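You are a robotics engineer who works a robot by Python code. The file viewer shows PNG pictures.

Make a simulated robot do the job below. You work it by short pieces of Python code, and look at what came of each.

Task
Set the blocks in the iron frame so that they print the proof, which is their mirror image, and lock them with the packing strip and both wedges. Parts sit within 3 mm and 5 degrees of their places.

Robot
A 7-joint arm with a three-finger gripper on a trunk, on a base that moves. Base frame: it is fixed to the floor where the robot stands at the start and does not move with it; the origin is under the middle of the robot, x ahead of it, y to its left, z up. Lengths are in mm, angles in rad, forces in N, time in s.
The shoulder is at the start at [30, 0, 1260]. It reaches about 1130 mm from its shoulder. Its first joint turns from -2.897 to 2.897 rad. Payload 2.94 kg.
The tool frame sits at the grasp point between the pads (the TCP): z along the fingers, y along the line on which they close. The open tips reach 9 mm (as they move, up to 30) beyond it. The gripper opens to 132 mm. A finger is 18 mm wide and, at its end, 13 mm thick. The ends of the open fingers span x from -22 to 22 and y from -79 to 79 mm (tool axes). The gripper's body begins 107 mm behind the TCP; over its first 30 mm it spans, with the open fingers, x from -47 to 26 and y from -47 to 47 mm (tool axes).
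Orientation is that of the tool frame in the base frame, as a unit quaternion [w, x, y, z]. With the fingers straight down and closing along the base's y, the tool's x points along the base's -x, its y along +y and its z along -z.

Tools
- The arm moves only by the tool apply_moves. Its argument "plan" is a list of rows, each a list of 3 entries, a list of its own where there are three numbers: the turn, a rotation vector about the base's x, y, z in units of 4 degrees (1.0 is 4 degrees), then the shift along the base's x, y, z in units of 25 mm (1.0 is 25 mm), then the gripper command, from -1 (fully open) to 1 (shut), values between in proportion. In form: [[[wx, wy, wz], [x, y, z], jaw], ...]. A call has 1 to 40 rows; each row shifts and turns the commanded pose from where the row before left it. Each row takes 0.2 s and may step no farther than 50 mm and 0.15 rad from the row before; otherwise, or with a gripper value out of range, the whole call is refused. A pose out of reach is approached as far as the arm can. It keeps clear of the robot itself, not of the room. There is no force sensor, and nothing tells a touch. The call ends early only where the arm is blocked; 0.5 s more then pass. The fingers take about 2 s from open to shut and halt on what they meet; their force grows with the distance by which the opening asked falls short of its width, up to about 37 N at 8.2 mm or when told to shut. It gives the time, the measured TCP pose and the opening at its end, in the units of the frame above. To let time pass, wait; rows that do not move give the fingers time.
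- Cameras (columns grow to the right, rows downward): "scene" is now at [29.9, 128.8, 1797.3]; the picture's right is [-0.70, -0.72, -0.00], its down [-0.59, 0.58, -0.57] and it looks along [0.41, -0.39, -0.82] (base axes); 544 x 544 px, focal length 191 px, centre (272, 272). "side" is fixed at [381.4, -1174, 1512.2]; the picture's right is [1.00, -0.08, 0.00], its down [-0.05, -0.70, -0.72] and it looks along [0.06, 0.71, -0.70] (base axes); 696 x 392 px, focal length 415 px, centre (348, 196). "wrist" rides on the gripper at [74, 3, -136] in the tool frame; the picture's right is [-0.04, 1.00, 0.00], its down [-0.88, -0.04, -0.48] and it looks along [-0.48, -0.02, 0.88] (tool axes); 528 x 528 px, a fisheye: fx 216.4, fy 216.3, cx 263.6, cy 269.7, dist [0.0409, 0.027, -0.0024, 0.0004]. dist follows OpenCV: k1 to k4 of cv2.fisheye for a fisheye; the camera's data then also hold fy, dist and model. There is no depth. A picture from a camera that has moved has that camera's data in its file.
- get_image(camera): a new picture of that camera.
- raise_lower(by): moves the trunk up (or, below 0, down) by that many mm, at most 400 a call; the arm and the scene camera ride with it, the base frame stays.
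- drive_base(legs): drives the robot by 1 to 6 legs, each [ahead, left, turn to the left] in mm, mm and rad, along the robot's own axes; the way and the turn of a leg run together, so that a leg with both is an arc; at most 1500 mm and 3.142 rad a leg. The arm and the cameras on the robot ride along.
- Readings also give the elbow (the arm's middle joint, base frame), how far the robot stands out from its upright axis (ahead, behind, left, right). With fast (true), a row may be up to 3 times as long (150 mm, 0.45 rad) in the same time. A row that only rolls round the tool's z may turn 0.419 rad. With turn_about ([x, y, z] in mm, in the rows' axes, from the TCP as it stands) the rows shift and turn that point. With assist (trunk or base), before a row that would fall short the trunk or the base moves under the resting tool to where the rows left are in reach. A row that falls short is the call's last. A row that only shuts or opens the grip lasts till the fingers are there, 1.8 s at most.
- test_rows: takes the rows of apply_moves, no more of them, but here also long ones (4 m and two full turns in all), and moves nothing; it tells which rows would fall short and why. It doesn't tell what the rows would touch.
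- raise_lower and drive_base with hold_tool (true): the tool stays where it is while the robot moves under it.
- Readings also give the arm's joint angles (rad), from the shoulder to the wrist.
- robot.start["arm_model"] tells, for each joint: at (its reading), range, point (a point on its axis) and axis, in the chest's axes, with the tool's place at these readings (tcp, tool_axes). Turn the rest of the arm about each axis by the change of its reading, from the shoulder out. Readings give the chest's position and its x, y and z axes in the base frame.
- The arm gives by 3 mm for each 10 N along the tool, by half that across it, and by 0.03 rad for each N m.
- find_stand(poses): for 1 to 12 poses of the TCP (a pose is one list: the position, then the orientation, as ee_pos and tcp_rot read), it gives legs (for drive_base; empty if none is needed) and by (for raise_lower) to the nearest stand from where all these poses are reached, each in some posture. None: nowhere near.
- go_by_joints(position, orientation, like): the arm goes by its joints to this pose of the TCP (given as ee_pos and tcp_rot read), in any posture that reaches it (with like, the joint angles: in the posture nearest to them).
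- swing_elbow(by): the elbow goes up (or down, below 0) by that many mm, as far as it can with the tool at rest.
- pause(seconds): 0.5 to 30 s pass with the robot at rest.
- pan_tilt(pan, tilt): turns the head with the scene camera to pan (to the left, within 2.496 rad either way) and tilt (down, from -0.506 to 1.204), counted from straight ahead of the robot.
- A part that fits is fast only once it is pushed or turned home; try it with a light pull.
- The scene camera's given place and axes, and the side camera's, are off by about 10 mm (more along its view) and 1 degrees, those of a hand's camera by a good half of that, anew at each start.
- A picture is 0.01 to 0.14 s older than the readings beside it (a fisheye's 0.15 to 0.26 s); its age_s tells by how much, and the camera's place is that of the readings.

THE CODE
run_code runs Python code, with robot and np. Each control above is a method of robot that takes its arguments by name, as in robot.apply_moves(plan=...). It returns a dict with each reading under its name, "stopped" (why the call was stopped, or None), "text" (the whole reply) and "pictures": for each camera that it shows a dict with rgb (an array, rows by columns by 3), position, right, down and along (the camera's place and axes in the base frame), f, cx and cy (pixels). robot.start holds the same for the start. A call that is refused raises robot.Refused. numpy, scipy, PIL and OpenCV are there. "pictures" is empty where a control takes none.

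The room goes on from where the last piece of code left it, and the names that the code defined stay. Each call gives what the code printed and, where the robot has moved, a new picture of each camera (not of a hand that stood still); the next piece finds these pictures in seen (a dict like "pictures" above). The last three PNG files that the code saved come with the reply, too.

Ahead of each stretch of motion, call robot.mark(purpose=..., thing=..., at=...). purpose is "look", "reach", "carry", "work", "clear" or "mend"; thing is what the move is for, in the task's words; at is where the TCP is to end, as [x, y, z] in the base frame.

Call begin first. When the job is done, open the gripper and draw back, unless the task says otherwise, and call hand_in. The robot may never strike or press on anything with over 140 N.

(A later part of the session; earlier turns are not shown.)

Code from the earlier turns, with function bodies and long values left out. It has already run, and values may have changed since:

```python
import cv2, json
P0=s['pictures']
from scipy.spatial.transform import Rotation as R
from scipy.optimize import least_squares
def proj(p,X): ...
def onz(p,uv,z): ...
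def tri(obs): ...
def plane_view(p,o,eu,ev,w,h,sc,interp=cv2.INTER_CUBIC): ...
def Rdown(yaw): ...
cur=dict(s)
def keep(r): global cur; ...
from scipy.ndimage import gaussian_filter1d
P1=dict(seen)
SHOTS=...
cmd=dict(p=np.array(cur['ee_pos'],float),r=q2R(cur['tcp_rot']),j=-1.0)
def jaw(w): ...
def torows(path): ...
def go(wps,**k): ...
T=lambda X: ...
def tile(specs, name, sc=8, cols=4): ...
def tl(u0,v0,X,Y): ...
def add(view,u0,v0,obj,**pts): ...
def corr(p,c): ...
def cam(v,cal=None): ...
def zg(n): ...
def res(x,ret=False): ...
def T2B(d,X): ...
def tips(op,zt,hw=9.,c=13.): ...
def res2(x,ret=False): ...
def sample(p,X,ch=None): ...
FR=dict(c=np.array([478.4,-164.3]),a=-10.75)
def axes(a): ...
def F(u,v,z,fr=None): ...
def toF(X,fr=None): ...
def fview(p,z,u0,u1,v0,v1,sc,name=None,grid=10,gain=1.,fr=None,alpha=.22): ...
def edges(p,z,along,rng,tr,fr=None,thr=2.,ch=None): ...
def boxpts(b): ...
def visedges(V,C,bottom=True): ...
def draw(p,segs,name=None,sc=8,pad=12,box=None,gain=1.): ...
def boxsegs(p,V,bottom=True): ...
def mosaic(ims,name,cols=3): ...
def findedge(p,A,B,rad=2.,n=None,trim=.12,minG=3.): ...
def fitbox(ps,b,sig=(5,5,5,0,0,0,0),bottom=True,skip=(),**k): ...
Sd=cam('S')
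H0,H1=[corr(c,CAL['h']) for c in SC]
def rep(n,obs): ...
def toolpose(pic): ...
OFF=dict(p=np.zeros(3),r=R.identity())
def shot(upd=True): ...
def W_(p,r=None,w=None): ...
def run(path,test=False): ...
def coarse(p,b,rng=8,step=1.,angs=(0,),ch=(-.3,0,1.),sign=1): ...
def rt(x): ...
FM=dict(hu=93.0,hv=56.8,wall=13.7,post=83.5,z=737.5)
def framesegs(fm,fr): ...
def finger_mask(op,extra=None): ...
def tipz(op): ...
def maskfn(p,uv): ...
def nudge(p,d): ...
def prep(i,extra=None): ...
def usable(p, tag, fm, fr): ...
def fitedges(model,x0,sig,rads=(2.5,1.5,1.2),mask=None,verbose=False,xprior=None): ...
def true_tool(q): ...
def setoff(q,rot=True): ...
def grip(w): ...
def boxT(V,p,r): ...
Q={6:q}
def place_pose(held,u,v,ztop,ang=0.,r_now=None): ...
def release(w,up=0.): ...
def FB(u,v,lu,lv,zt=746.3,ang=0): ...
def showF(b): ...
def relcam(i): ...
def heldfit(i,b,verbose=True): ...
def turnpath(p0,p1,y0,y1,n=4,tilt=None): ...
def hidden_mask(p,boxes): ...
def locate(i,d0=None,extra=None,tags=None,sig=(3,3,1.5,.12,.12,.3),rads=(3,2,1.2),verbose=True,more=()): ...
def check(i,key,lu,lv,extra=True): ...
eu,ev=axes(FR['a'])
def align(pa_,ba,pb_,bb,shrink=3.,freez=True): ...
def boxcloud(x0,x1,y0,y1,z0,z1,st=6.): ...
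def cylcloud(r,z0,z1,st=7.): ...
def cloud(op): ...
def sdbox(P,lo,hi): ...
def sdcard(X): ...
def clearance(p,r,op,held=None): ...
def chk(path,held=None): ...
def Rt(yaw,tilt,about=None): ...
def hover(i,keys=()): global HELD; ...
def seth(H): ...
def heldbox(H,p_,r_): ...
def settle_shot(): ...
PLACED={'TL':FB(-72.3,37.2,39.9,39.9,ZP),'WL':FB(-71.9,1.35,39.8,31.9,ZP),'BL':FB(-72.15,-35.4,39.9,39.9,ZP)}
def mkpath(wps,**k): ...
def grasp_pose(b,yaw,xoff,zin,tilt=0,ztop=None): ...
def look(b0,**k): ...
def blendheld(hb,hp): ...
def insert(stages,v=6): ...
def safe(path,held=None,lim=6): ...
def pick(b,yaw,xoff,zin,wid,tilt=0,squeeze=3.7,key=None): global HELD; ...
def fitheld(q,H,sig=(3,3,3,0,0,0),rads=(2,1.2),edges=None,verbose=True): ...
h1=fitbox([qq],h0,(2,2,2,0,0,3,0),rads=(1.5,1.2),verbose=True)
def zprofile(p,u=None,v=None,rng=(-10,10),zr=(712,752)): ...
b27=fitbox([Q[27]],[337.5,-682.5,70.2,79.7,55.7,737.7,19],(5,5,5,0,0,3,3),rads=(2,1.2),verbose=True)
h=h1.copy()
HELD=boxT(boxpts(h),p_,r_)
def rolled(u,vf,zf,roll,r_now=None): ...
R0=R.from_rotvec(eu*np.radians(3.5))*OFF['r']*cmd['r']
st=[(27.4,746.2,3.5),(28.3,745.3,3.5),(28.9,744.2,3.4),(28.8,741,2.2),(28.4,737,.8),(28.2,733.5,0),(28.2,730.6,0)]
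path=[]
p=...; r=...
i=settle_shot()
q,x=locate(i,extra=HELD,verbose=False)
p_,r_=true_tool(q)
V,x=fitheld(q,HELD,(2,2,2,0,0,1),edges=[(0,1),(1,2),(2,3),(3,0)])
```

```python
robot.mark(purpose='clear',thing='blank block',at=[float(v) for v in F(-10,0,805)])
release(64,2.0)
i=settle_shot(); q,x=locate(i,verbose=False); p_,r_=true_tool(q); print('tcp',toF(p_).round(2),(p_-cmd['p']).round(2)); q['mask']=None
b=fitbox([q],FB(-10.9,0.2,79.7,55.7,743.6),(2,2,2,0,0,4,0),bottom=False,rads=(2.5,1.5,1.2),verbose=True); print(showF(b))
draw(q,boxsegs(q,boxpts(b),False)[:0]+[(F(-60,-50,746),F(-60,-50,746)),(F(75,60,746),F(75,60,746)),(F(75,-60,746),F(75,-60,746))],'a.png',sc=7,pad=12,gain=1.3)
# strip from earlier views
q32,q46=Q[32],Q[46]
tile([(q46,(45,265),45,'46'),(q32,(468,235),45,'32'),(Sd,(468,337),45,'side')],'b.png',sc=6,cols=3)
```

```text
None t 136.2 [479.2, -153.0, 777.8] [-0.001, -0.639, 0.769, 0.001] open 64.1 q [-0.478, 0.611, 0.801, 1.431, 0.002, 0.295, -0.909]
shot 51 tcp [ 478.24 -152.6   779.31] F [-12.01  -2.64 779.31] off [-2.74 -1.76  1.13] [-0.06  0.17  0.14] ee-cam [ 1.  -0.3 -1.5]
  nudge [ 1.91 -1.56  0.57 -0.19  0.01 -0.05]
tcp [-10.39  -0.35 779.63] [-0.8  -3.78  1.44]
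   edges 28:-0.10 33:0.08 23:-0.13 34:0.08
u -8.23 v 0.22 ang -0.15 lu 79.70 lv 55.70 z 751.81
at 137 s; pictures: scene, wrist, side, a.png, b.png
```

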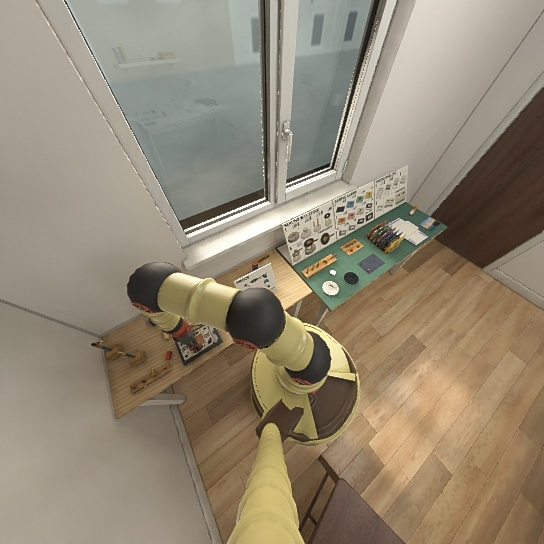

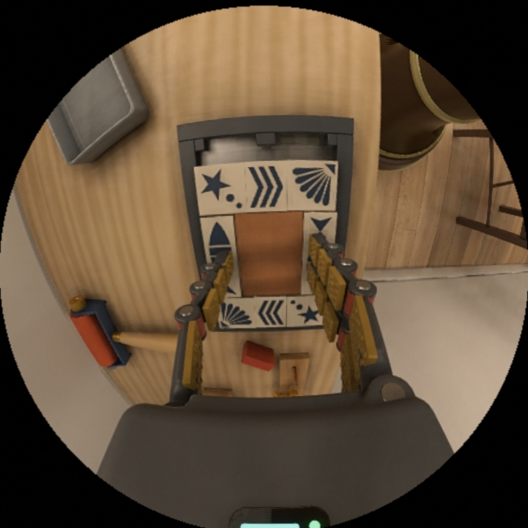

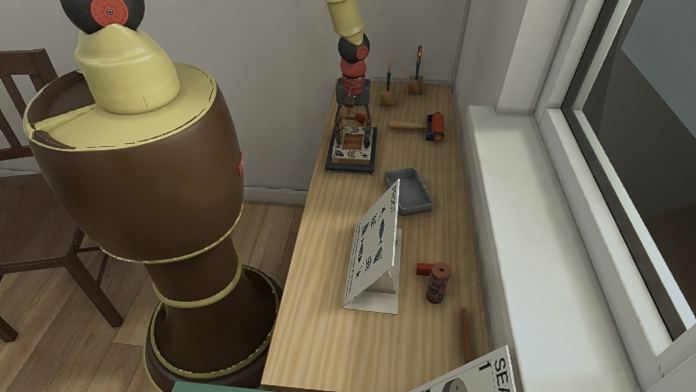

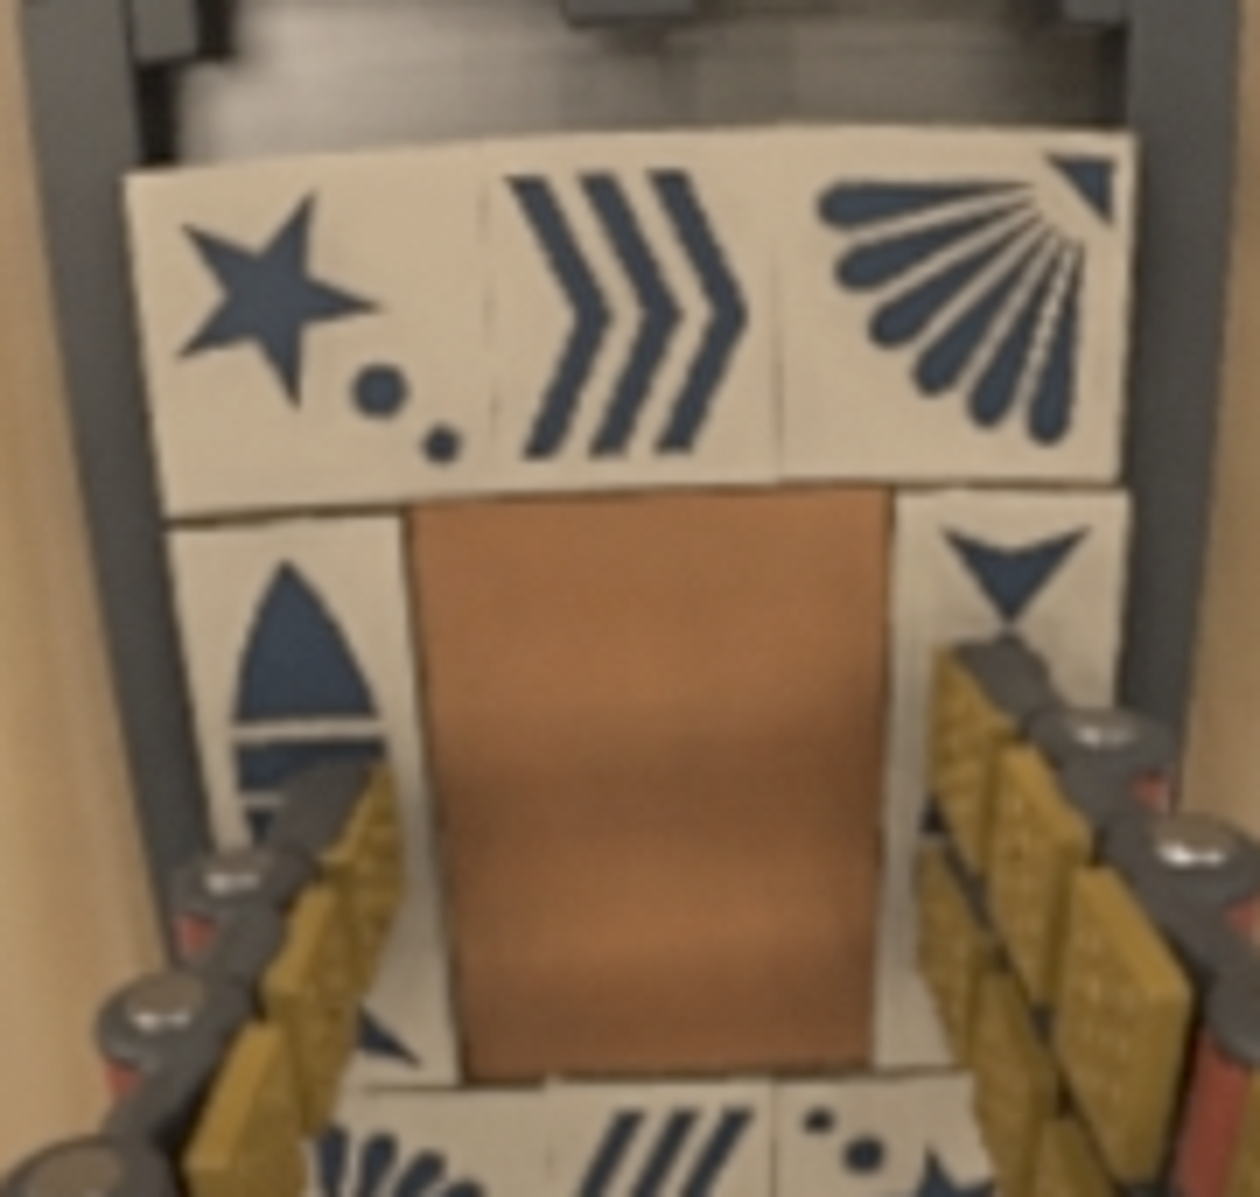

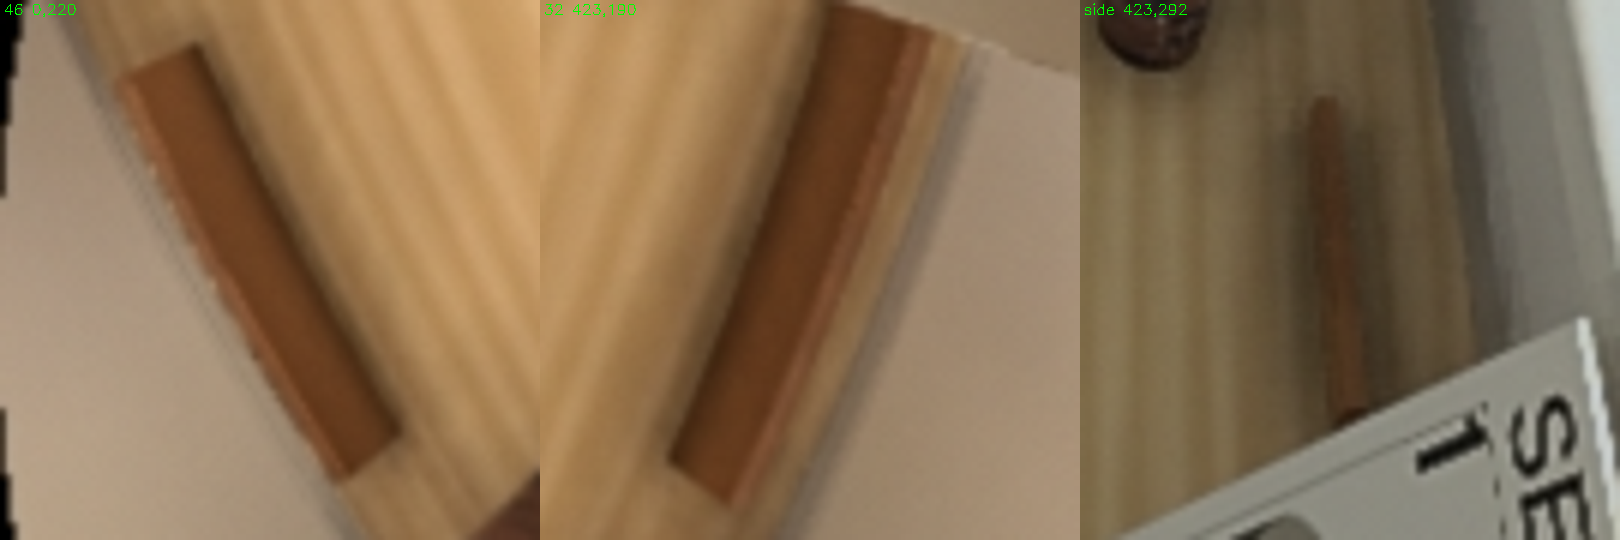

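```python
PLACED['BK']=FB(-10.9,0.2,79.7,55.7,743.6)
ZTAB=718.7
def px(u0,v0,X,Y,sc): return np.array([u0+(X+.5)/sc-.5,v0+(Y+.5)/sc-.5])
obs=[(q46,4,px(0,220,196,43,6)),(q46,0,px(0,220,130,76,6)),(q46,7,px(0,220,401,436,6)),(q46,3,px(0,220,349,474,6)),(q46,2,px(0,220,336,484,6)),(q46,1,px(0,220,117,78,6)),
(q32,4,px(423,190,130,459,6)),(q32,0,px(423,190,187,502,6)),(q32,1,px(423,190,198,507,6))]
# box with a-axis along v (thickness), b-axis along the length
def rs(x):
    V=boxpts(x); r=[proj(p,V[k])-uv for p,k,uv in obs]
    r+=[proj(Sd,(V[2]+V[3])/2)-px(423,292,244,97,6),proj(Sd,(V[0]+V[1])/2)-px(423,292,272,410,6)]
    return np.r_[np.ravel(r),(x[5]-x[6]-ZTAB)*.5]
o=least_squares(rs,[645,-790,-11,9,111,742,23]); ST=o.x; print(ST,toF(np.r_[ST[:2],0]),o.fun.round(1))
ST2=fitbox([q46,q32],ST,(3,3,2,2,2,2,2),rads=(1.5,1.2),verbose=True); print(ST2)
mosaic([draw(p,boxsegs(p,boxpts(ST2)),sc=7,pad=8) for p in (q46,q32)],'a.png')
ks=[6,7,8,14,22,29,31,36,45,51]
W1=np.array([527.,-22,745])
tile([(Q[k],proj(Q[k],W1),28,str(k)) for k in ks if k in Q]+[(Q[15],(191,212),28,'15'),(Q[23],(73,216),28,'23')],'b.png',sc=7,cols=4)
```

```text
[ 645.4406 -789.8621  -11.822     4.7615  110.3851  740.1232   20.2254] [582.8767 280.4915   0.    ] [-0.1 -0.2 -0.6 -0.6 -0.1 -0.2 -0.1  0.9  0.4 -0.5  0.1 -0.1 -0.4 -0.4 -0.  -0.   0.5 -0.6  0.1  0.3 -0.  -0.1  0.6]
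   edges 2:0.04 30:-0.41 2:0.00 30:-0.34 5:-0.19 29:-0.33 4:0.00 2:-0.02 34:0.01 - 37:0.10 5:0.21 35:0.22 -
[ 644.6789 -790.0168  -11.2064    8.0041  109.7655  741.6139   20.8921]
at 137 s; pictures: a.png, b.png
```

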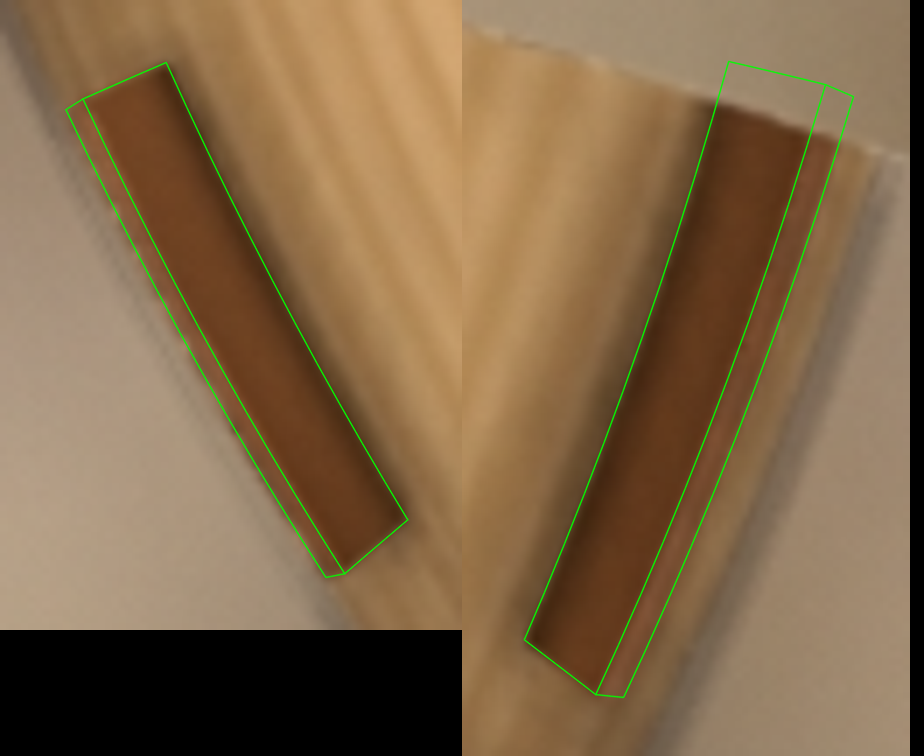

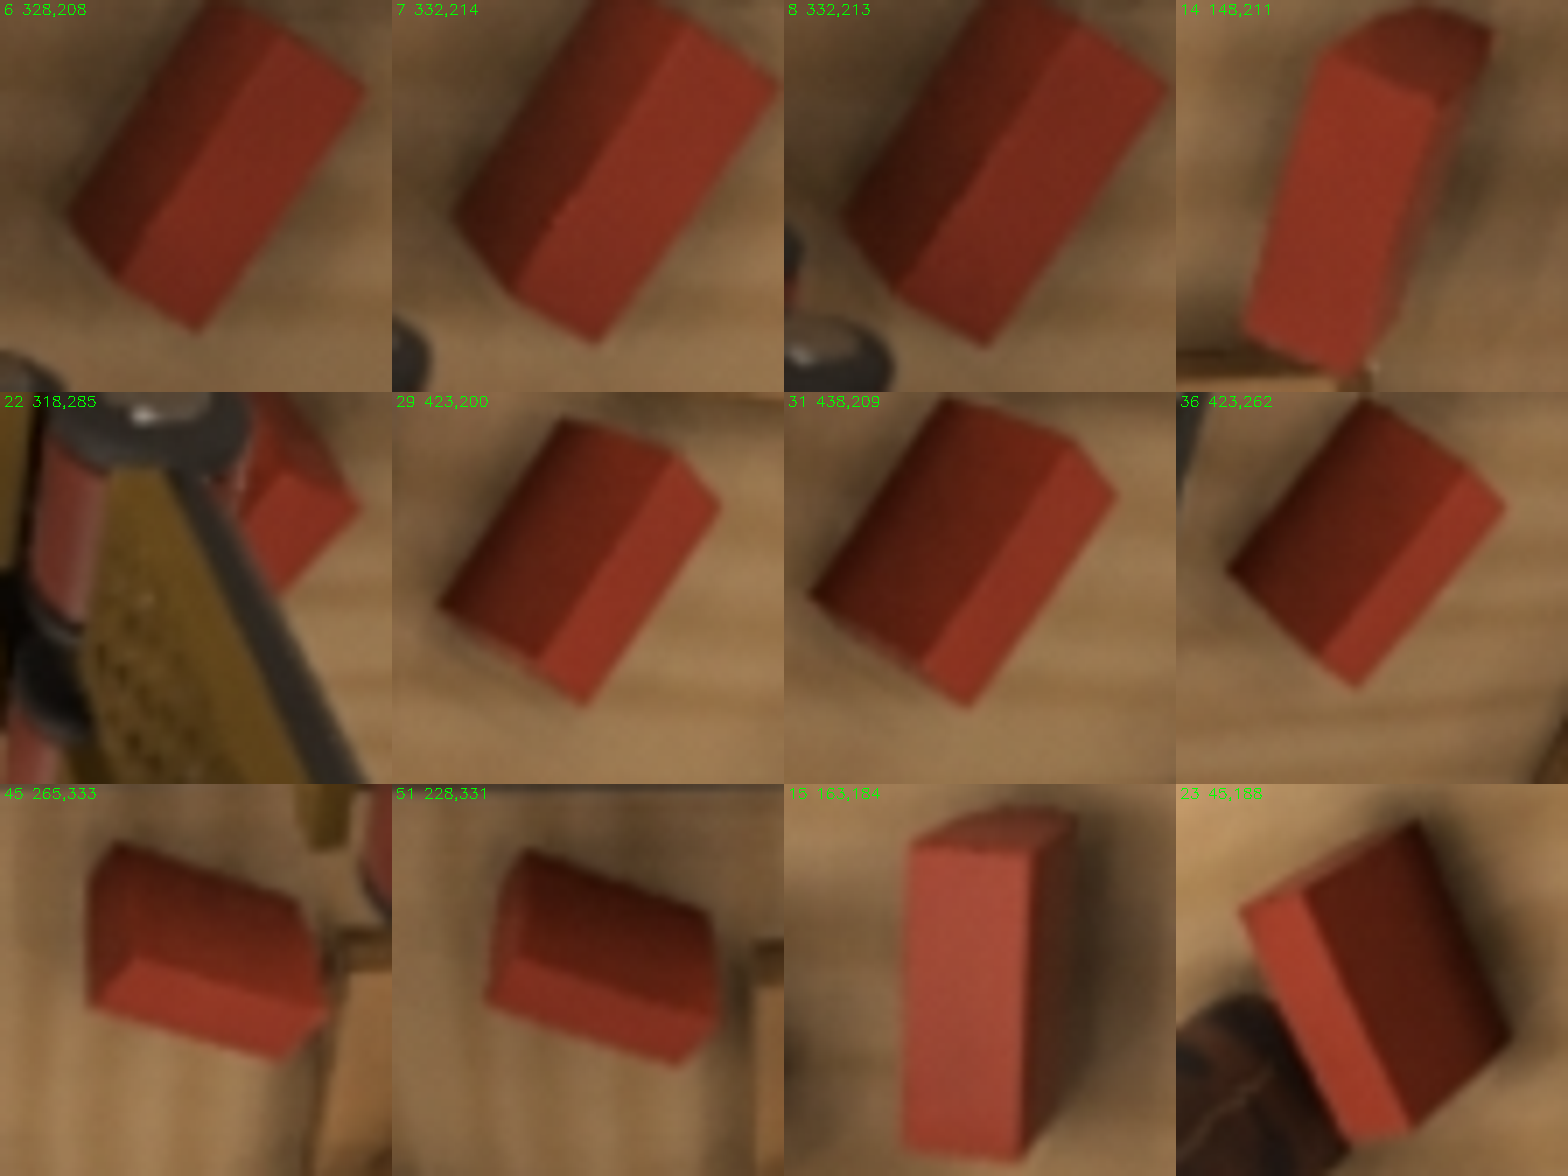

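```python
ST=ST2.copy()
c8=[(332,213,1064,23),(332,213,1167,90),(332,213,987,349),(332,213,893,293)]
def t7(u0,v0,X,Y): return px(u0,v0,X%392,Y%392,7)
X,e=tri([(Q[8],t7(332,213,1167,90)),(Q[31],t7(438,209,1117,495)),(Q[51],t7(228,331,677,1068)),(Q[45],t7(265,333,277,1063))]); print(X,e)
X2,e=tri([(Q[8],t7(332,213,893,293)),(Q[31],t7(438,209,918,668)),(Q[51],t7(228,331,518,955)),(Q[14],t7(148,211,1440,100))]); print(X2,e)
X3,e=tri([(Q[8],t7(332,213,987,349)),(Q[31],t7(438,209,968,712)),(Q[51],t7(228,331,487,1000)),(Q[14],t7(148,211,1322,55))]); print(X3,e)
d=X-X3; a=np.degrees(np.arctan2(d[1],d[0])); c=(X+X2)/2
W1=np.array([c[0],c[1],a,np.linalg.norm(d[:2]),np.linalg.norm((X2-X3)[:2]),c[2],28]); print(W1)
ps=[dict(Q[k],mask=None) for k in (8,14,29,31,36,45,51)]
W1=fitbox(ps,W1,(2,2,3,2,2,2,0),bottom=False,rads=(1.5,1.2),verbose=True); print(W1,toF(np.r_[W1[:2],0]))
def endview(p,b,sgn,sc=14):
    a=np.radians(b[2]); e1=np.array([np.cos(a),np.sin(a),0]); e2=np.array([-np.sin(a),np.cos(a),0])
    o=np.array([b[0],b[1],b[5]+4])+sgn*b[3]/2*e1-16*e2
    im=plane_view(p,o,e2,[0,0,-1],32,44,sc); im=np.clip(255*(im/255.)**(1/1.5),0,255).astype(np.uint8); ov=im.copy()
    for t in range(-15,16,5): cv2.line(ov,((t+16)*sc,0),((t+16)*sc,44*sc),(0,255,255),1); cv2.putText(ov,str(t),((t+16)*sc+2,12),0,.45,(0,0,255),1)
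    for t in range(0,41,5): cv2.line(ov,(0,(t+4)*sc),(32*sc,(t+4)*sc),(0,255,255),1); cv2.putText(ov,str(t),(2,(t+4)*sc-2),0,.45,(0,0,255),1)
    return cv2.addWeighted(ov,.4,im,.6,0)
a=np.radians(W1[2]); e1=np.array([np.cos(a),np.sin(a),0])
vs=sorted([((Q[k]['position']-np.r_[W1[:2],0])@e1,k) for k in Q]); print([(round(x),k) for x,k in vs])
mosaic([endview(Q[k],W1,-1) for k in (14,12,51,45,44,43)],'a.png',cols=3)
```

```text
[516.0556   2.1012 747.694 ] [array([ 0.4, -0. ]), array([0. , 0.7]), array([ 0.2, -0.1]), array([ 0.3, -0.3])]
[536.2096 -34.8808 746.6554] [array([-0.1,  0.4]), array([-0.2, -0.3]), array([0., 0.]), array([-0.3,  0.1])]
[545.6538 -23.1372 747.0611] [array([-0.3, -0.3]), array([-0.4, -0.2]), array([-0.2,  0.5]), array([-0.2, -0. ])]
[526.1326 -16.3898 139.5458  38.8978  15.07   747.1747  28.    ]
   edges 18:0.09 6:0.17 19:-0.09 6:0.02 16:-0.07 4:-0.13 14:0.07 7:-0.34 14:0.05 4:0.12 14:0.00 2:-0.43 15:0.10 4:-0.08 15:-0.10 2:-0.13 13:0.00 3:-0.19 14:-0.00 3:0.38 11:-0.20 3:0.02 11:0.10 2:0.32 11:-0.20 3:0.42 12:0.10 2:-0.68
[525.8404 -16.1338 139.5968  39.9194  15.7356 747.2762  28.    ] [-154.9647   18.6712    0.    ]
[(-378, 15), (-362, 32), (-317, 46), (-309, 23), (-264, 41), (-226, 37), (-155, 4), (-140, 25), (-139, 26), (-130, 44), (-129, 45), (-129, 43), (-104, 49), (-97, 27), (-95, 51), (-94, 50), (-94, 48), (-91, 14), (-90, 12), (-90, 11), (-90, 13), (-58, 39), (-57, 40), (-50, 29), (-50, 31), (-49, 30), (0, 36), (12, 6), (14, 8), (14, 7), (18, 35), (21, 34), (82, 22), (83, 20), (83, 21), (83, 18), (83, 19), (85, 17)]
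at 137 s; pictures: a.png
```

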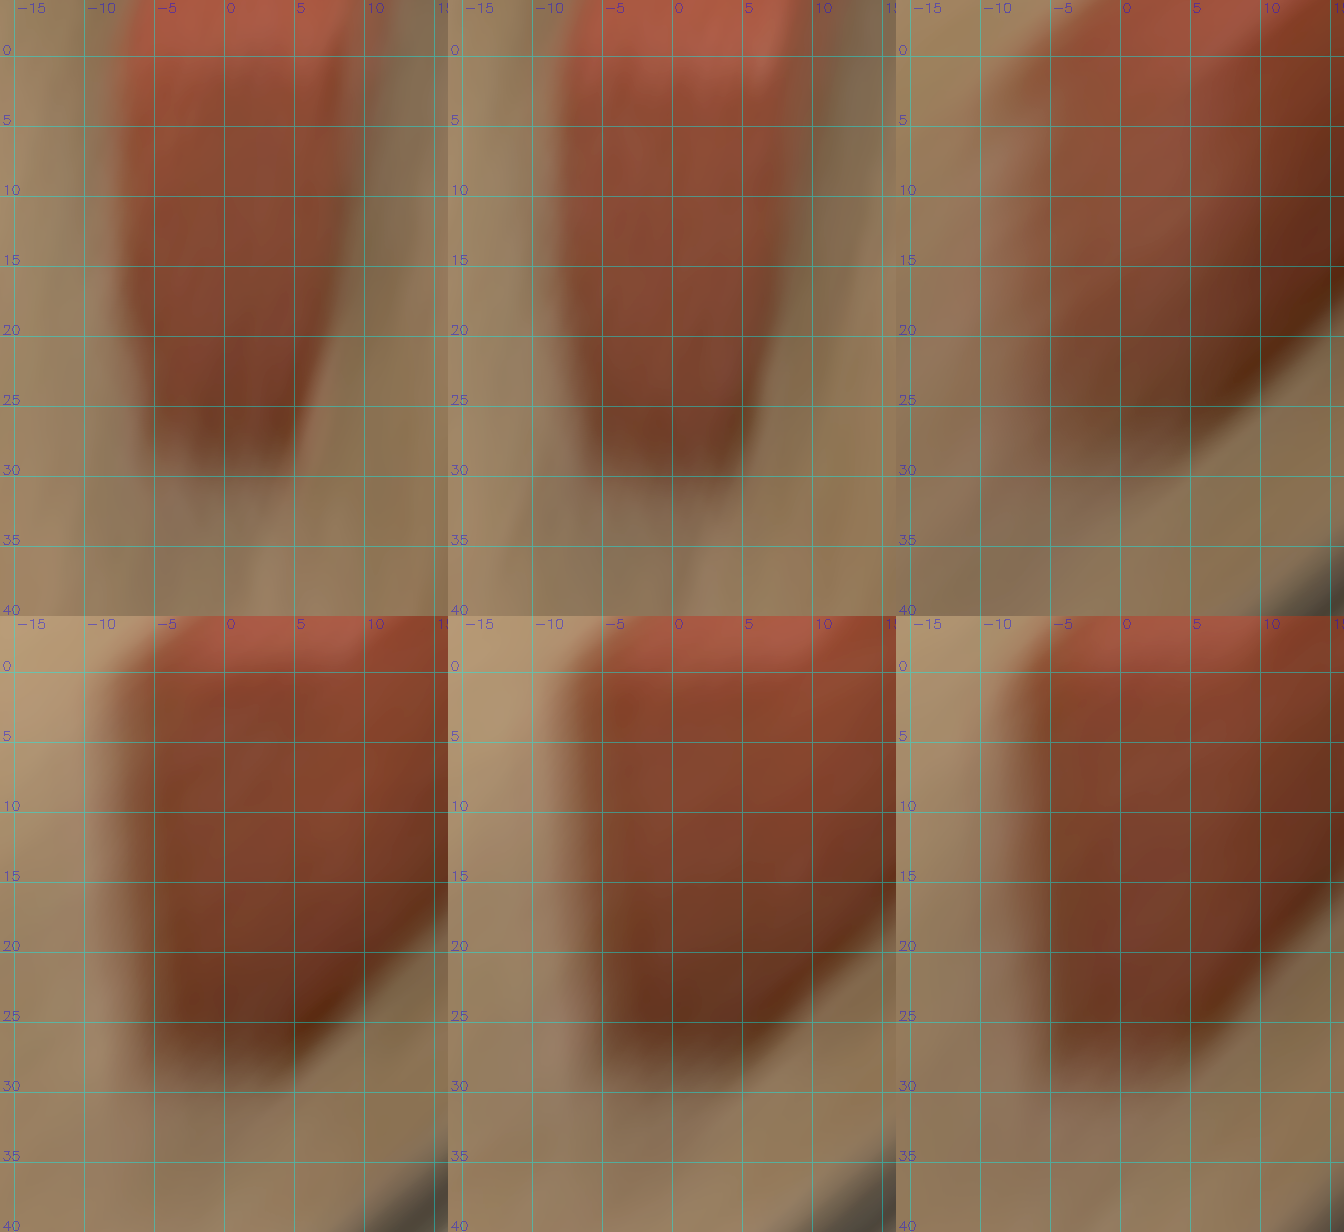

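```python
tile([(P0['scene'],(330,218),28,'sc0'),(P1['scene'],(288,243),28,'sc1'),(Q[32],(325,365),28,'32'),(SHOTS[1]['pic'],(262,345),28,'w1'),(Q[46],(55,110),28,'46'),(Q[32],(415,335),28,'32'),(SHOTS[1]['pic'],(262,385),28,'w1'),(SHOTS[2]['pic'],(90,350),28,'w2')],'a.png',sc=7,cols=4)
def Rl(yaw,tilt): return Rt(yaw,tilt,about=-11.2)
for yaw in (78.8,-101.2):
  for t in (10,11,13):
    rg=Rl(yaw,t); g=np.array([ST[0],ST[1],741.])-3*ev-rg.apply([0,0,26])
    f=lambda c:{k:round(float(v),1) for k,v in c.items()}
    print(yaw,t,toF(g).round(1),f(clearance(g,rg,26)),f(clearance(g+[0,0,14]-12*ev,rg,26)))
```

```text
78.8 10 [583.1 272.3 766.6] {'sill': 5.7, 'wall': 29.9, 'card': 77.9, 'cyl': 48.0, 'poster': 24.9, 'low': 733.2} {'sill': 8.1, 'wall': 41.9, 'card': 68.1, 'cyl': 48.1, 'poster': 24.9, 'low': 747.2}
78.8 11 [583.1 271.8 766.5] {'sill': 9.1, 'wall': 31.5, 'card': 74.8, 'cyl': 48.0, 'poster': 24.9, 'low': 732.7} {'sill': 10.2, 'wall': 43.5, 'card': 64.9, 'cyl': 48.1, 'poster': 24.9, 'low': 746.7}
78.8 13 [583.1 270.9 766.3] {'sill': 16.3, 'wall': 34.7, 'card': 68.6, 'cyl': 48.0, 'poster': 25.0, 'low': 731.9} {'sill': 15.8, 'wall': 46.7, 'card': 58.7, 'cyl': 48.1, 'poster': 25.0, 'low': 745.9}
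-101.2 10 [583.1 272.3 766.6] {'sill': 5.7, 'wall': 29.8, 'card': 77.9, 'cyl': 60.0, 'poster': 74.8, 'low': 733.2} {'sill': 8.1, 'wall': 41.8, 'card': 68.1, 'cyl': 60.1, 'poster': 74.8, 'low': 747.2}
-101.2 11 [583.1 271.8 766.5] {'sill': 9.1, 'wall': 31.4, 'card': 74.8, 'cyl': 60.0, 'poster': 74.9, 'low': 732.7} {'sill': 10.2, 'wall': 43.4, 'card': 64.9, 'cyl': 59.5, 'poster': 74.9, 'low': 746.7}
-101.2 13 [583.1 270.9 766.3] {'sill': 16.3, 'wall': 34.6, 'card': 68.6, 'cyl': 60.0, 'poster': 74.9, 'low': 731.9} {'sill': 15.8, 'wall': 46.6, 'card': 58.7, 'cyl': 58.3, 'poster': 74.9, 'low': 745.9}
at 137 s; pictures: a.png
```

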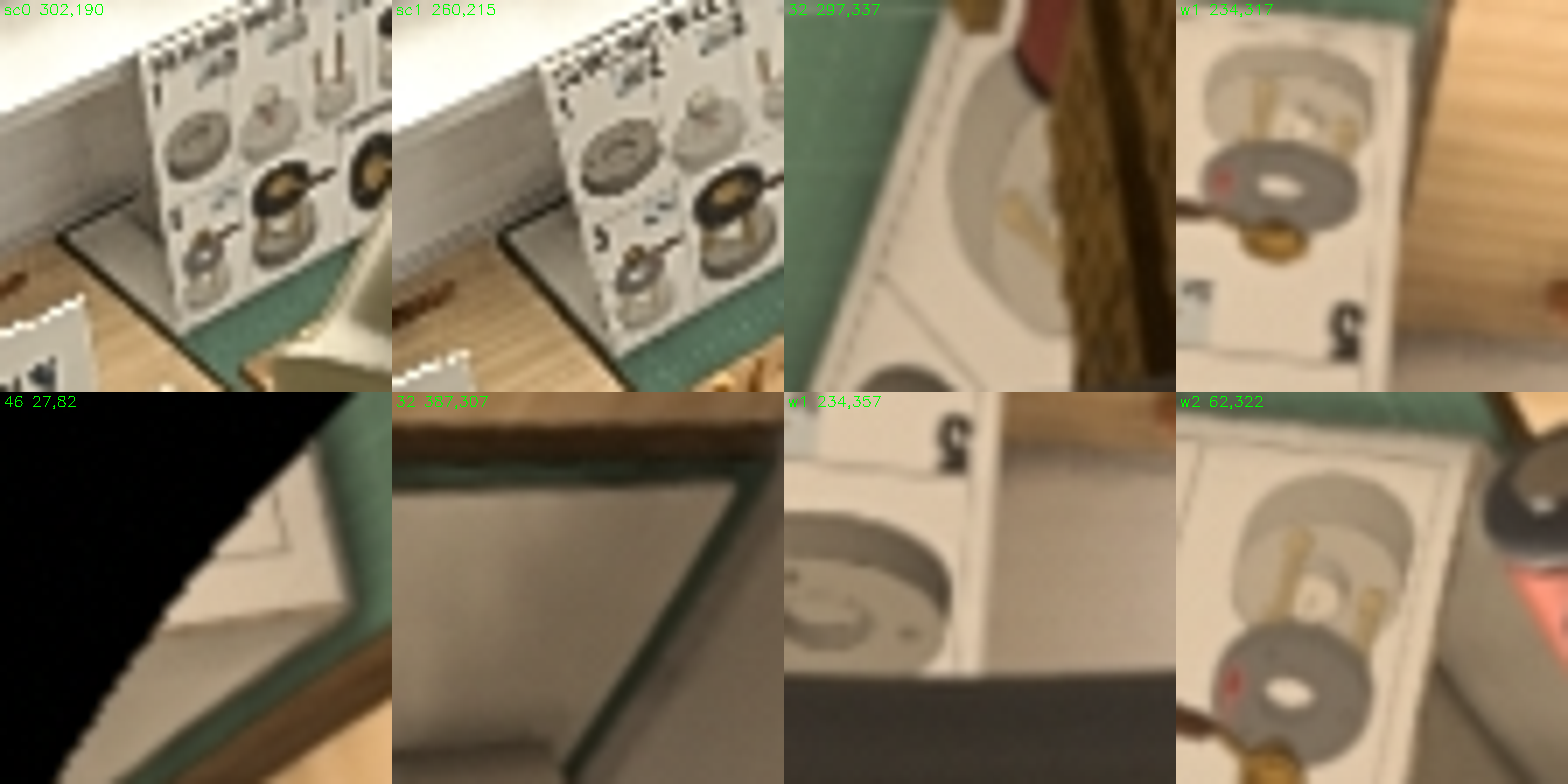

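```python
rep('poster top',[(Sd,tl(475,305,655,1120)),(H1,t7(260,215,540,62)),(H0,t7(302,190,137,52))])
rep('poster foot',[(H1,t7(260,215,618,360)),(H0,t7(302,190,183,335)),(cam(1),t7(234,317,1413,30)),(Q[46],t7(27,82,350,605))])
print(toF(onz(cam(1),t7(234,357,985,670),900)),toF(onz(cam(1),t7(234,357,985,670),950)))
```

```text
poster top [ 611.1 -931.7  988.9] frame uv [728.7 273.2 988.9] [array([ 2.2, -0.6]), array([-0.1,  0.4]), array([ 0.4, -0. ])]
poster foot [ 461.3 -901.5  725.1] frame uv [726.9 120.4 725.1] [array([ 0. , -0.1]), array([-0.1,  0.1]), array([ 0.2, -0.1]), array([-0.2, -0.9])]
[723.3241 237.4996 900.    ] [735.2414 147.0405 950.    ]
at 137 s; pictures: none, as the robot has not moved
```

```python
_tipz=tipz
def tipz(op): return _tipz(op)+2.7
here=cmd['p']+OFF['p']; OFF['p']=np.array([-.3,-3.3,1.6]); OFF['r']=R.identity()
rg=Rl(78.8,12); g=np.array([ST[0],ST[1],741.])-3*ev-rg.apply([0,0,25]); pre=g+[0,0,16]-8*ev
path=mkpath([W_(np.r_[here[:2],810]),W_(F(250,195,865),Rl(79,3),28),W_(F(440,208,878),Rl(78.8,4)),W_(F(575,214,874),Rl(78.8,6)),W_(F(583,245,805),rg),W_(pre)],v=45,blend=22)
robot.mark(purpose='reach',thing='packing strip',at=[float(v) for v in g])
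safe(path,None,9)
i=settle_shot(); q=relcam(i); Q[i]=q; setoff(q)
b=fitbox([q],ST,(5,5,3,1,3,3,3),rads=(4,2.5,1.5,1.2),verbose=True,mask=maskfn); print(b)
draw(q,boxsegs(q,boxpts(b)),'a.png',sc=6,box=(190,170,350,350),gain=1.5)
```

```text
21 rows {'sill': (8.8, 20), 'wall': (40.4, 20), 'card': (25.8, 9), 'cyl': (25.3, 14), 'poster': (24.9, 20), 'low': (744.3, 20)}
Traceback (most recent call last):
  File "code70", line 8, in <module>
    safe(path,None,9)
    ~~~~^^^^^^^^^^^^^
  File "code48", line 13, in safe
    if bad: raise RuntimeError('too close: %s'%bad)
            ^^^^^^^^^^^^^^^^^^^^^^^^^^^^^^^^^^^^^^^
RuntimeError: too close: {'sill': (8.8, 20)}
at 137 s; pictures: none, as the robot has not moved
```

```python
rg=Rl(78.8,13); g=np.array([ST[0],ST[1],741.])-3*ev-rg.apply([0,0,25]); pre=g+[0,0,16]-8*ev
path=mkpath([W_(np.r_[here[:2],810]),W_(F(250,195,865),Rl(79,3),28),W_(F(440,208,878),Rl(78.8,4)),W_(F(575,214,874),Rl(78.8,6)),W_(F(583,243,803),rg),W_(pre)],v=45,blend=22)
safe(path,None,9)
i=settle_shot(); q=relcam(i); Q[i]=q; setoff(q)
b=fitbox([q],ST,(5,5,3,1,3,3,3),rads=(4,2.5,1.5,1.2),verbose=True,mask=maskfn); print(b)
draw(q,boxsegs(q,boxpts(b)),'a.png',sc=6,box=(190,170,350,350),gain=1.5)
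```

```text
21 rows {'sill': (11.6, 20), 'wall': (40.8, 20), 'card': (25.7, 9), 'cyl': (25.2, 14), 'poster': (25.0, 20), 'low': (743.9, 20)}
None t 142.2 [627.2, -785.7, 779.9] [0.071, -0.631, 0.768, -0.085] open 28.1 q [0.607, 0.897, 0.618, 1.033, 0.241, 0.393, -2.196]
shot 52 tcp [ 626.06 -785.92  780.02] F [582.62 260.72 780.02] off [-2.59 -2.35  0.26] [0.04 0.16 0.17] ee-cam [ 1.2  0.1 -0.4]
true tcp [ 628.36 -786.87  781.36] F [583.13 263.15 781.36] off [-0.3 -3.3  1.6] [0.04 0.16 0.17]
   edges 2:-0.07 32:0.08 2:0.27 43:0.28 - 1:-0.45 37:0.10 4:-0.10
[ 641.9777 -791.1247  -11.6096    6.1631  112.0089  741.9765   20.8017]
at 143 s; pictures: scene, wrist, side, a.png
```

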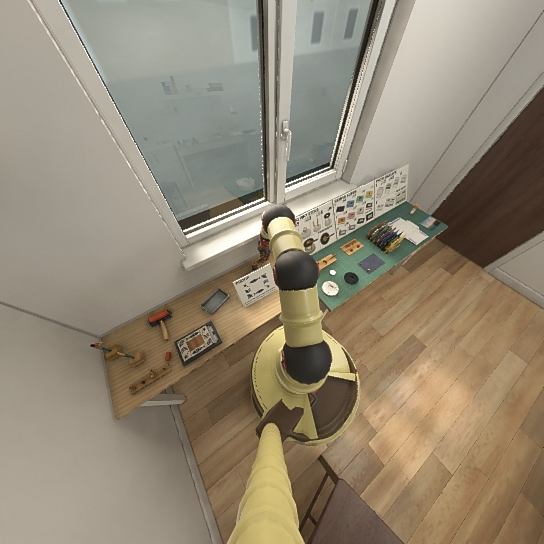

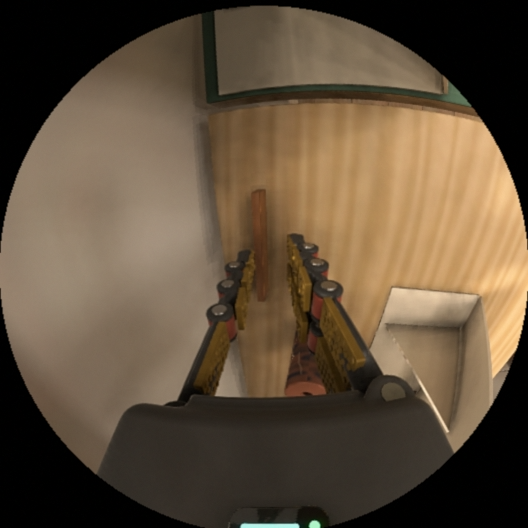

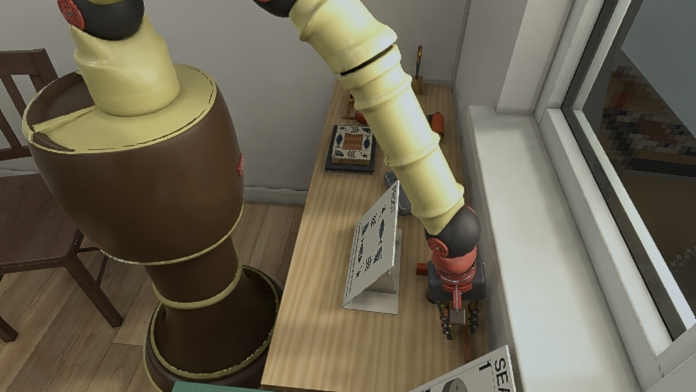

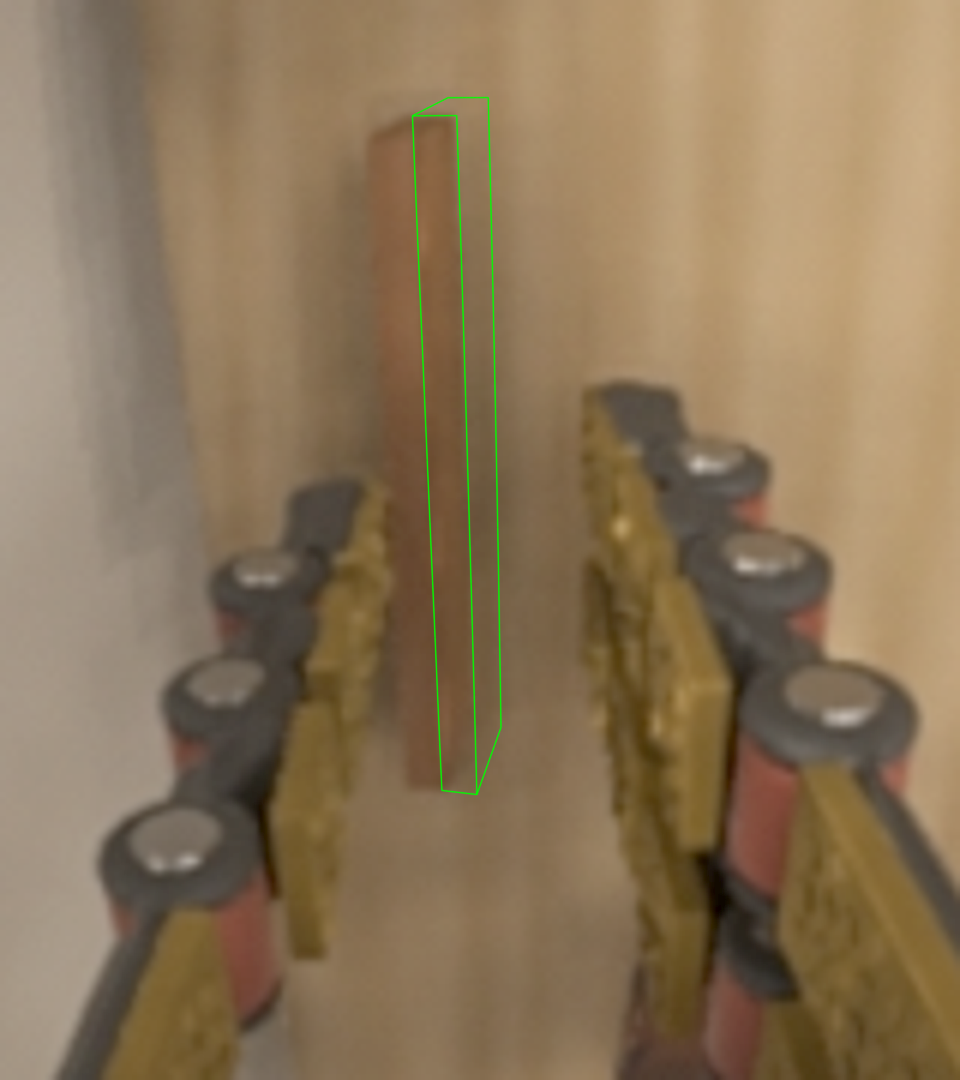

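```python
obs2=[(q,1,px(190,170,368,141,6)),(q,0,px(190,170,411,138,6)),(q,2,px(190,170,408,787,6)),(q,3,px(190,170,443,789,6)),(q,4,px(190,170,454,118,6))]
def rs(x):
    V=boxpts(x[:7]); r=[2*(proj(p,V[k])-uv) for p,k,uv in obs2]+[proj(p,V[k]+(x[7:10] if p is q46 else x[10:13]))-uv for p,k,uv in obs if k!=1 and k!=2]
    return np.r_[np.ravel(r),(x[5]-x[6]-ZTAB)*.7,x[7:]*.3]
o=least_squares(rs,np.r_[ST,np.zeros(6)]); b=o.x[:7]; print(o.x,o.fun.round(1))
b=fitbox([q],b,(1,1,1,1,1,0,2),rads=(1.5,1.2),verbose=True,mask=maskfn); print(b,toF(np.r_[b[:2],0]))
draw(q,boxsegs(q,boxpts(b)),'a.png',sc=8,box=(220,180,320,310),gain=1.5)
```

```text
[ 648.9916 -789.9041  -11.4871    6.5734  110.0361  739.8695   21.1843   -0.304    -0.1652   -0.9723   -0.9899   -1.3574   -0.5616] [ 0.2 -0.5  1.1  0.3 -0.2 -0.4  0.3  0.4 -1.4  0.2  0.4  0.2 -0.5 -0.1  0.2 -0.7 -0.2  0.7 -0.3 -0.4  0.4  0.3 -0.  -0.1 -0.  -0.3 -0.3 -0.4 -0.2]
   edges 2:-0.49 20:-0.11 2:-0.06 33:0.38 2:-0.00 3:-0.04 40:-0.11 4:-0.12
[ 648.9752 -789.9724  -11.1932    6.9477  110.8523  739.8695   22.5985] [582.3258 283.9846   0.    ]
at 143 s; pictures: a.png
```

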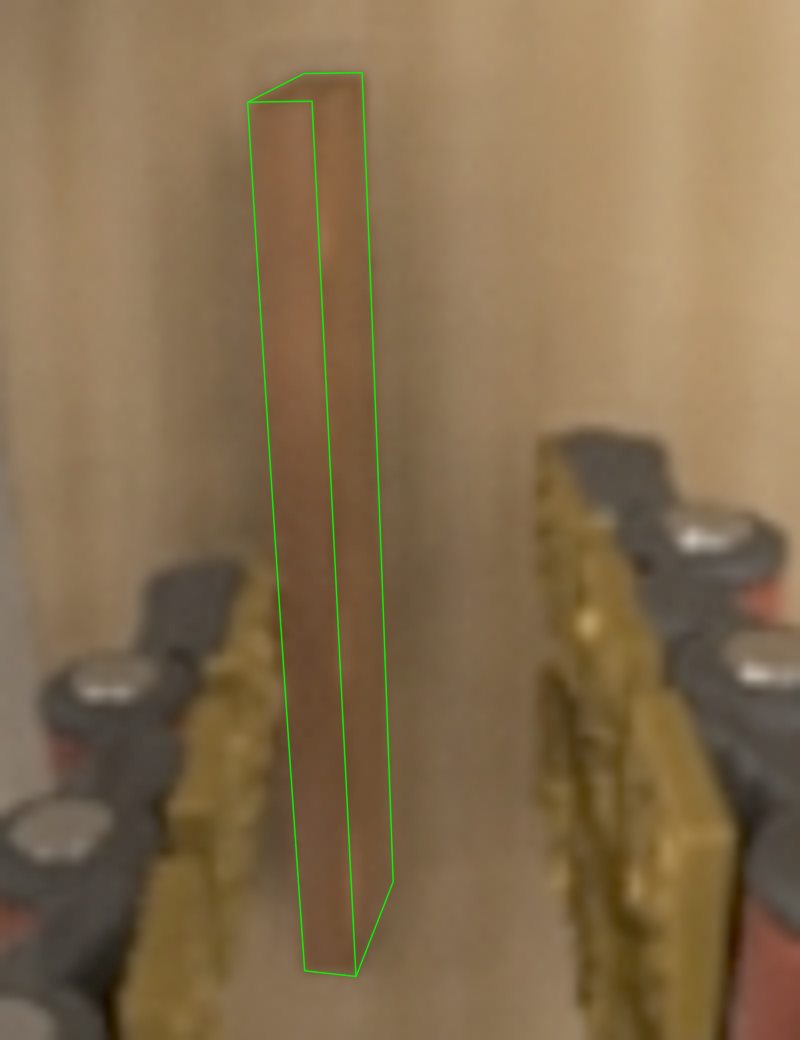

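```python
ST=b.copy(); rg=Rt(ST[2]+90,13,about=ST[2]); g=np.array([ST[0],ST[1],ST[5]])-3.5*ev-rg.apply([0,0,23.5])
path=mkpath([W_(g+[0,0,11]-2*ev,rg),W_(g)],v=9,acc=6,blend=4)
safe(path,None,7); grip(3.7)
i=settle_shot(); q=relcam(i); Q[i]=q; p_,r_=true_tool(q)
def toolbox(xc,yc,zt,lx,ly,h,yaw=0):
    a=np.radians(yaw); e1=np.array([np.cos(a),np.sin(a),0]); e2=np.array([-np.sin(a),np.cos(a),0])
    T=np.array([np.array([xc,yc,zt])+sa*lx/2*e1+sb*ly/2*e2 for sa,sb in [(-1,-1),(1,-1),(1,1),(-1,1)]]); return np.vstack([T,T+[0,0,h]])
HELD=toolbox(0,0,23.5,110.6,7.6,21)
draw(q,boxsegs(q,p_+r_.apply(HELD)),'a.png',sc=8,box=(220,170,320,330),gain=1.5)
```

```text
4 rows {'sill': (10.3, 0), 'wall': (28.8, 3), 'card': (65.3, 0), 'cyl': (47.1, 1), 'poster': (25.1, 0), 'low': (725.3, 3)}
None t 143.8 [638.5, -788.2, 763.1] [0.071, -0.627, 0.77, -0.089] open 28.1 q [0.597, 0.96, 0.599, 0.984, 0.227, 0.391, -2.166]
None t 145.3 [638.3, -787.9, 763.1] [0.07, -0.628, 0.77, -0.088] open 8.1 q [0.597, 0.962, 0.595, 0.983, 0.223, 0.394, -2.161]
shot 53 tcp [ 638.04 -788.24  762.04] F [582.66 272.91 762.04] off [-2.61 -3.24  0.87] [ 0.03  0.34 -0.38] ee-cam [0.3 0.3 1.1]
at 146 s; pictures: scene, wrist, side, a.png
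```

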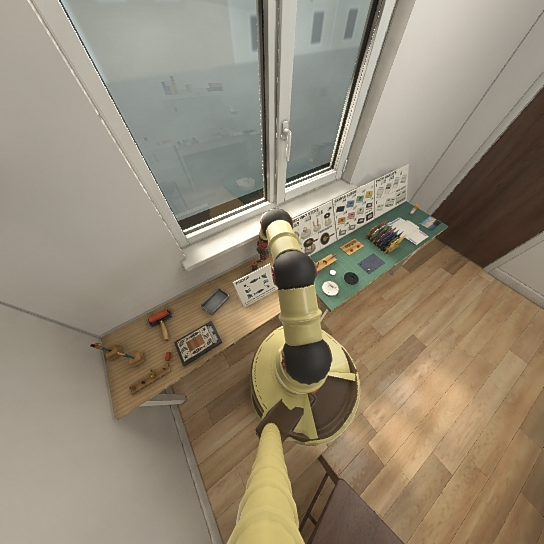

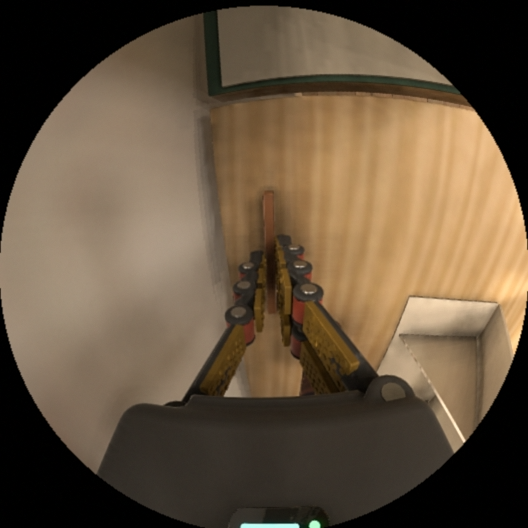

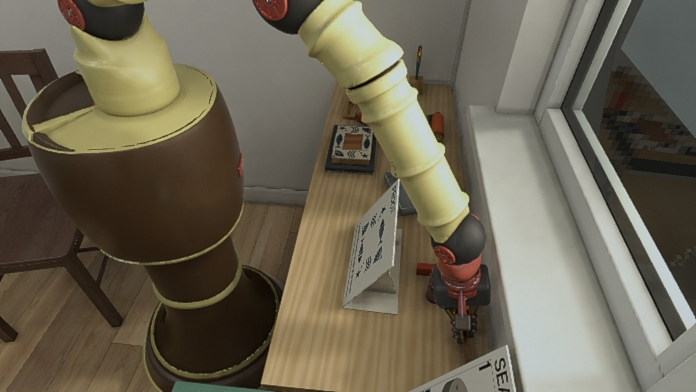

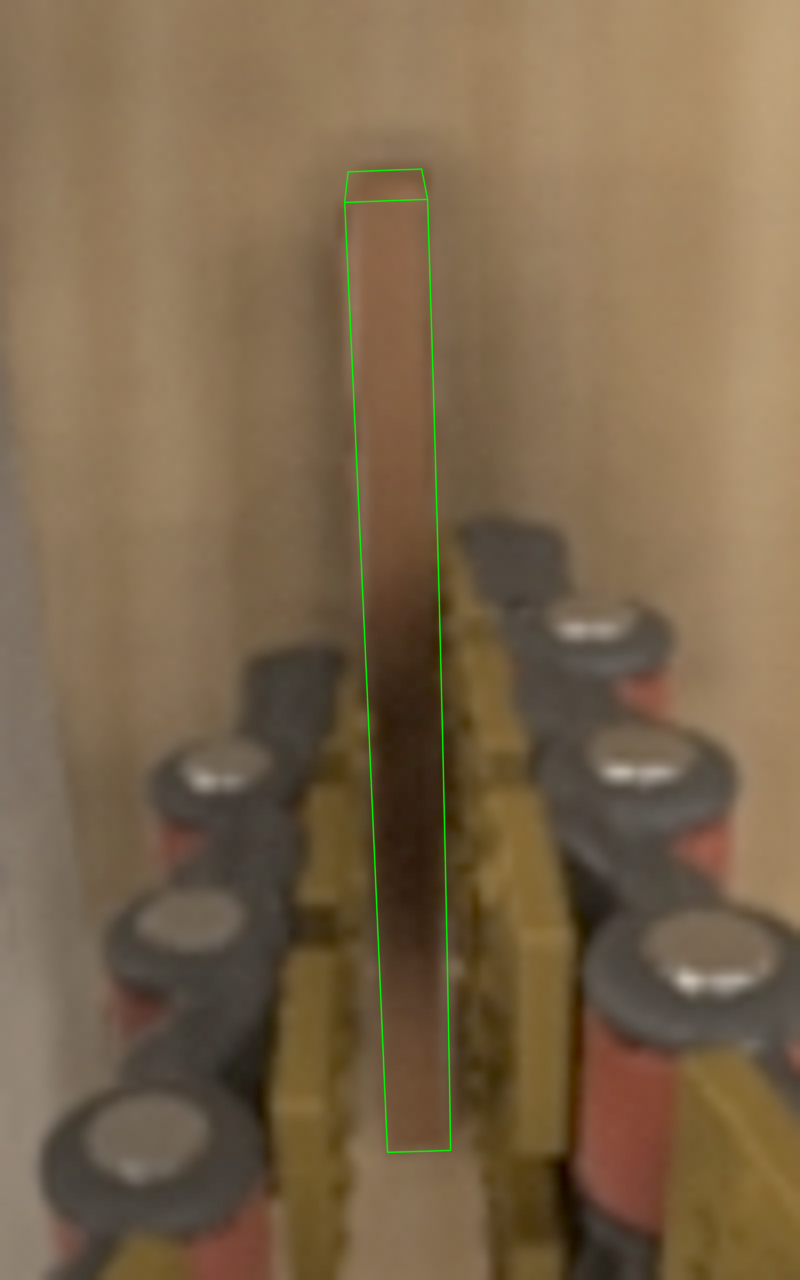

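```python
here=cmd['p']+OFF['p']; OFF['p']=np.array([-.3,-4.0,1.5]); OFF['r']=R.identity()
ra=Rdown(-10.75); pa=F(76.6,0,749.5+21+23.5)
HS=np.vstack([HELD[4]+(HELD[5]-HELD[4])*t for t in np.linspace(0,1,20)]+[HELD])
path=mkpath([W_(here+[0,0,10]-4*ev),W_(F(583,243,803)),W_(F(578,214,886),Rl(78.8,6)),W_(F(440,208,888),Rl(78.8,4)),W_(F(265,185,870),Rl(70,2)),W_(F(150,80,835),Rdown(20)),W_(np.r_[pa[:2],812],ra),W_(pa)],v=42,w=.145,blend=18)
robot.mark(purpose='carry',thing='packing strip',at=[float(v) for v in F(71,0,777)])
safe(path,HS,9)
i=settle_shot(); q,x=locate(i,extra=HELD,verbose=False); setoff(q); p_,r_=true_tool(q); print(cur['opening'])
V,x=fitheld(q,HELD,(3,3,3,0,0,1),edges=[(0,1),(1,2),(2,3),(3,0)]); print(x.round(2),toF(V).round(2).tolist())
segs=[(A,B) for A,B,t in framesegs(FM,FR)]+boxsegs(q,V)
a=draw(q,segs,sc=7,box=(225,165,335,335),gain=1.5); c=draw(q,[(V[0],V[0])],sc=7,box=(225,165,335,335),gain=1.5); mosaic([a,c],'a.png')
```

```text
24 rows {'sill': (12.1, 0), 'wall': (34.4, 0), 'card': (8.9, 12), 'cyl': (14.0, 3), 'poster': (25.3, 1), 'low': (725.2, 0)}
Traceback (most recent call last):
  File "code74", line 7, in <module>
    safe(path,HS,9)
    ~~~~^^^^^^^^^^^
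  File "code48", line 13, in safe
    if bad: raise RuntimeError('too close: %s'%bad)
            ^^^^^^^^^^^^^^^^^^^^^^^^^^^^^^^^^^^^^^^
RuntimeError: too close: {'card': (8.9, 12)}
at 146 s; pictures: none, as the robot has not moved
```

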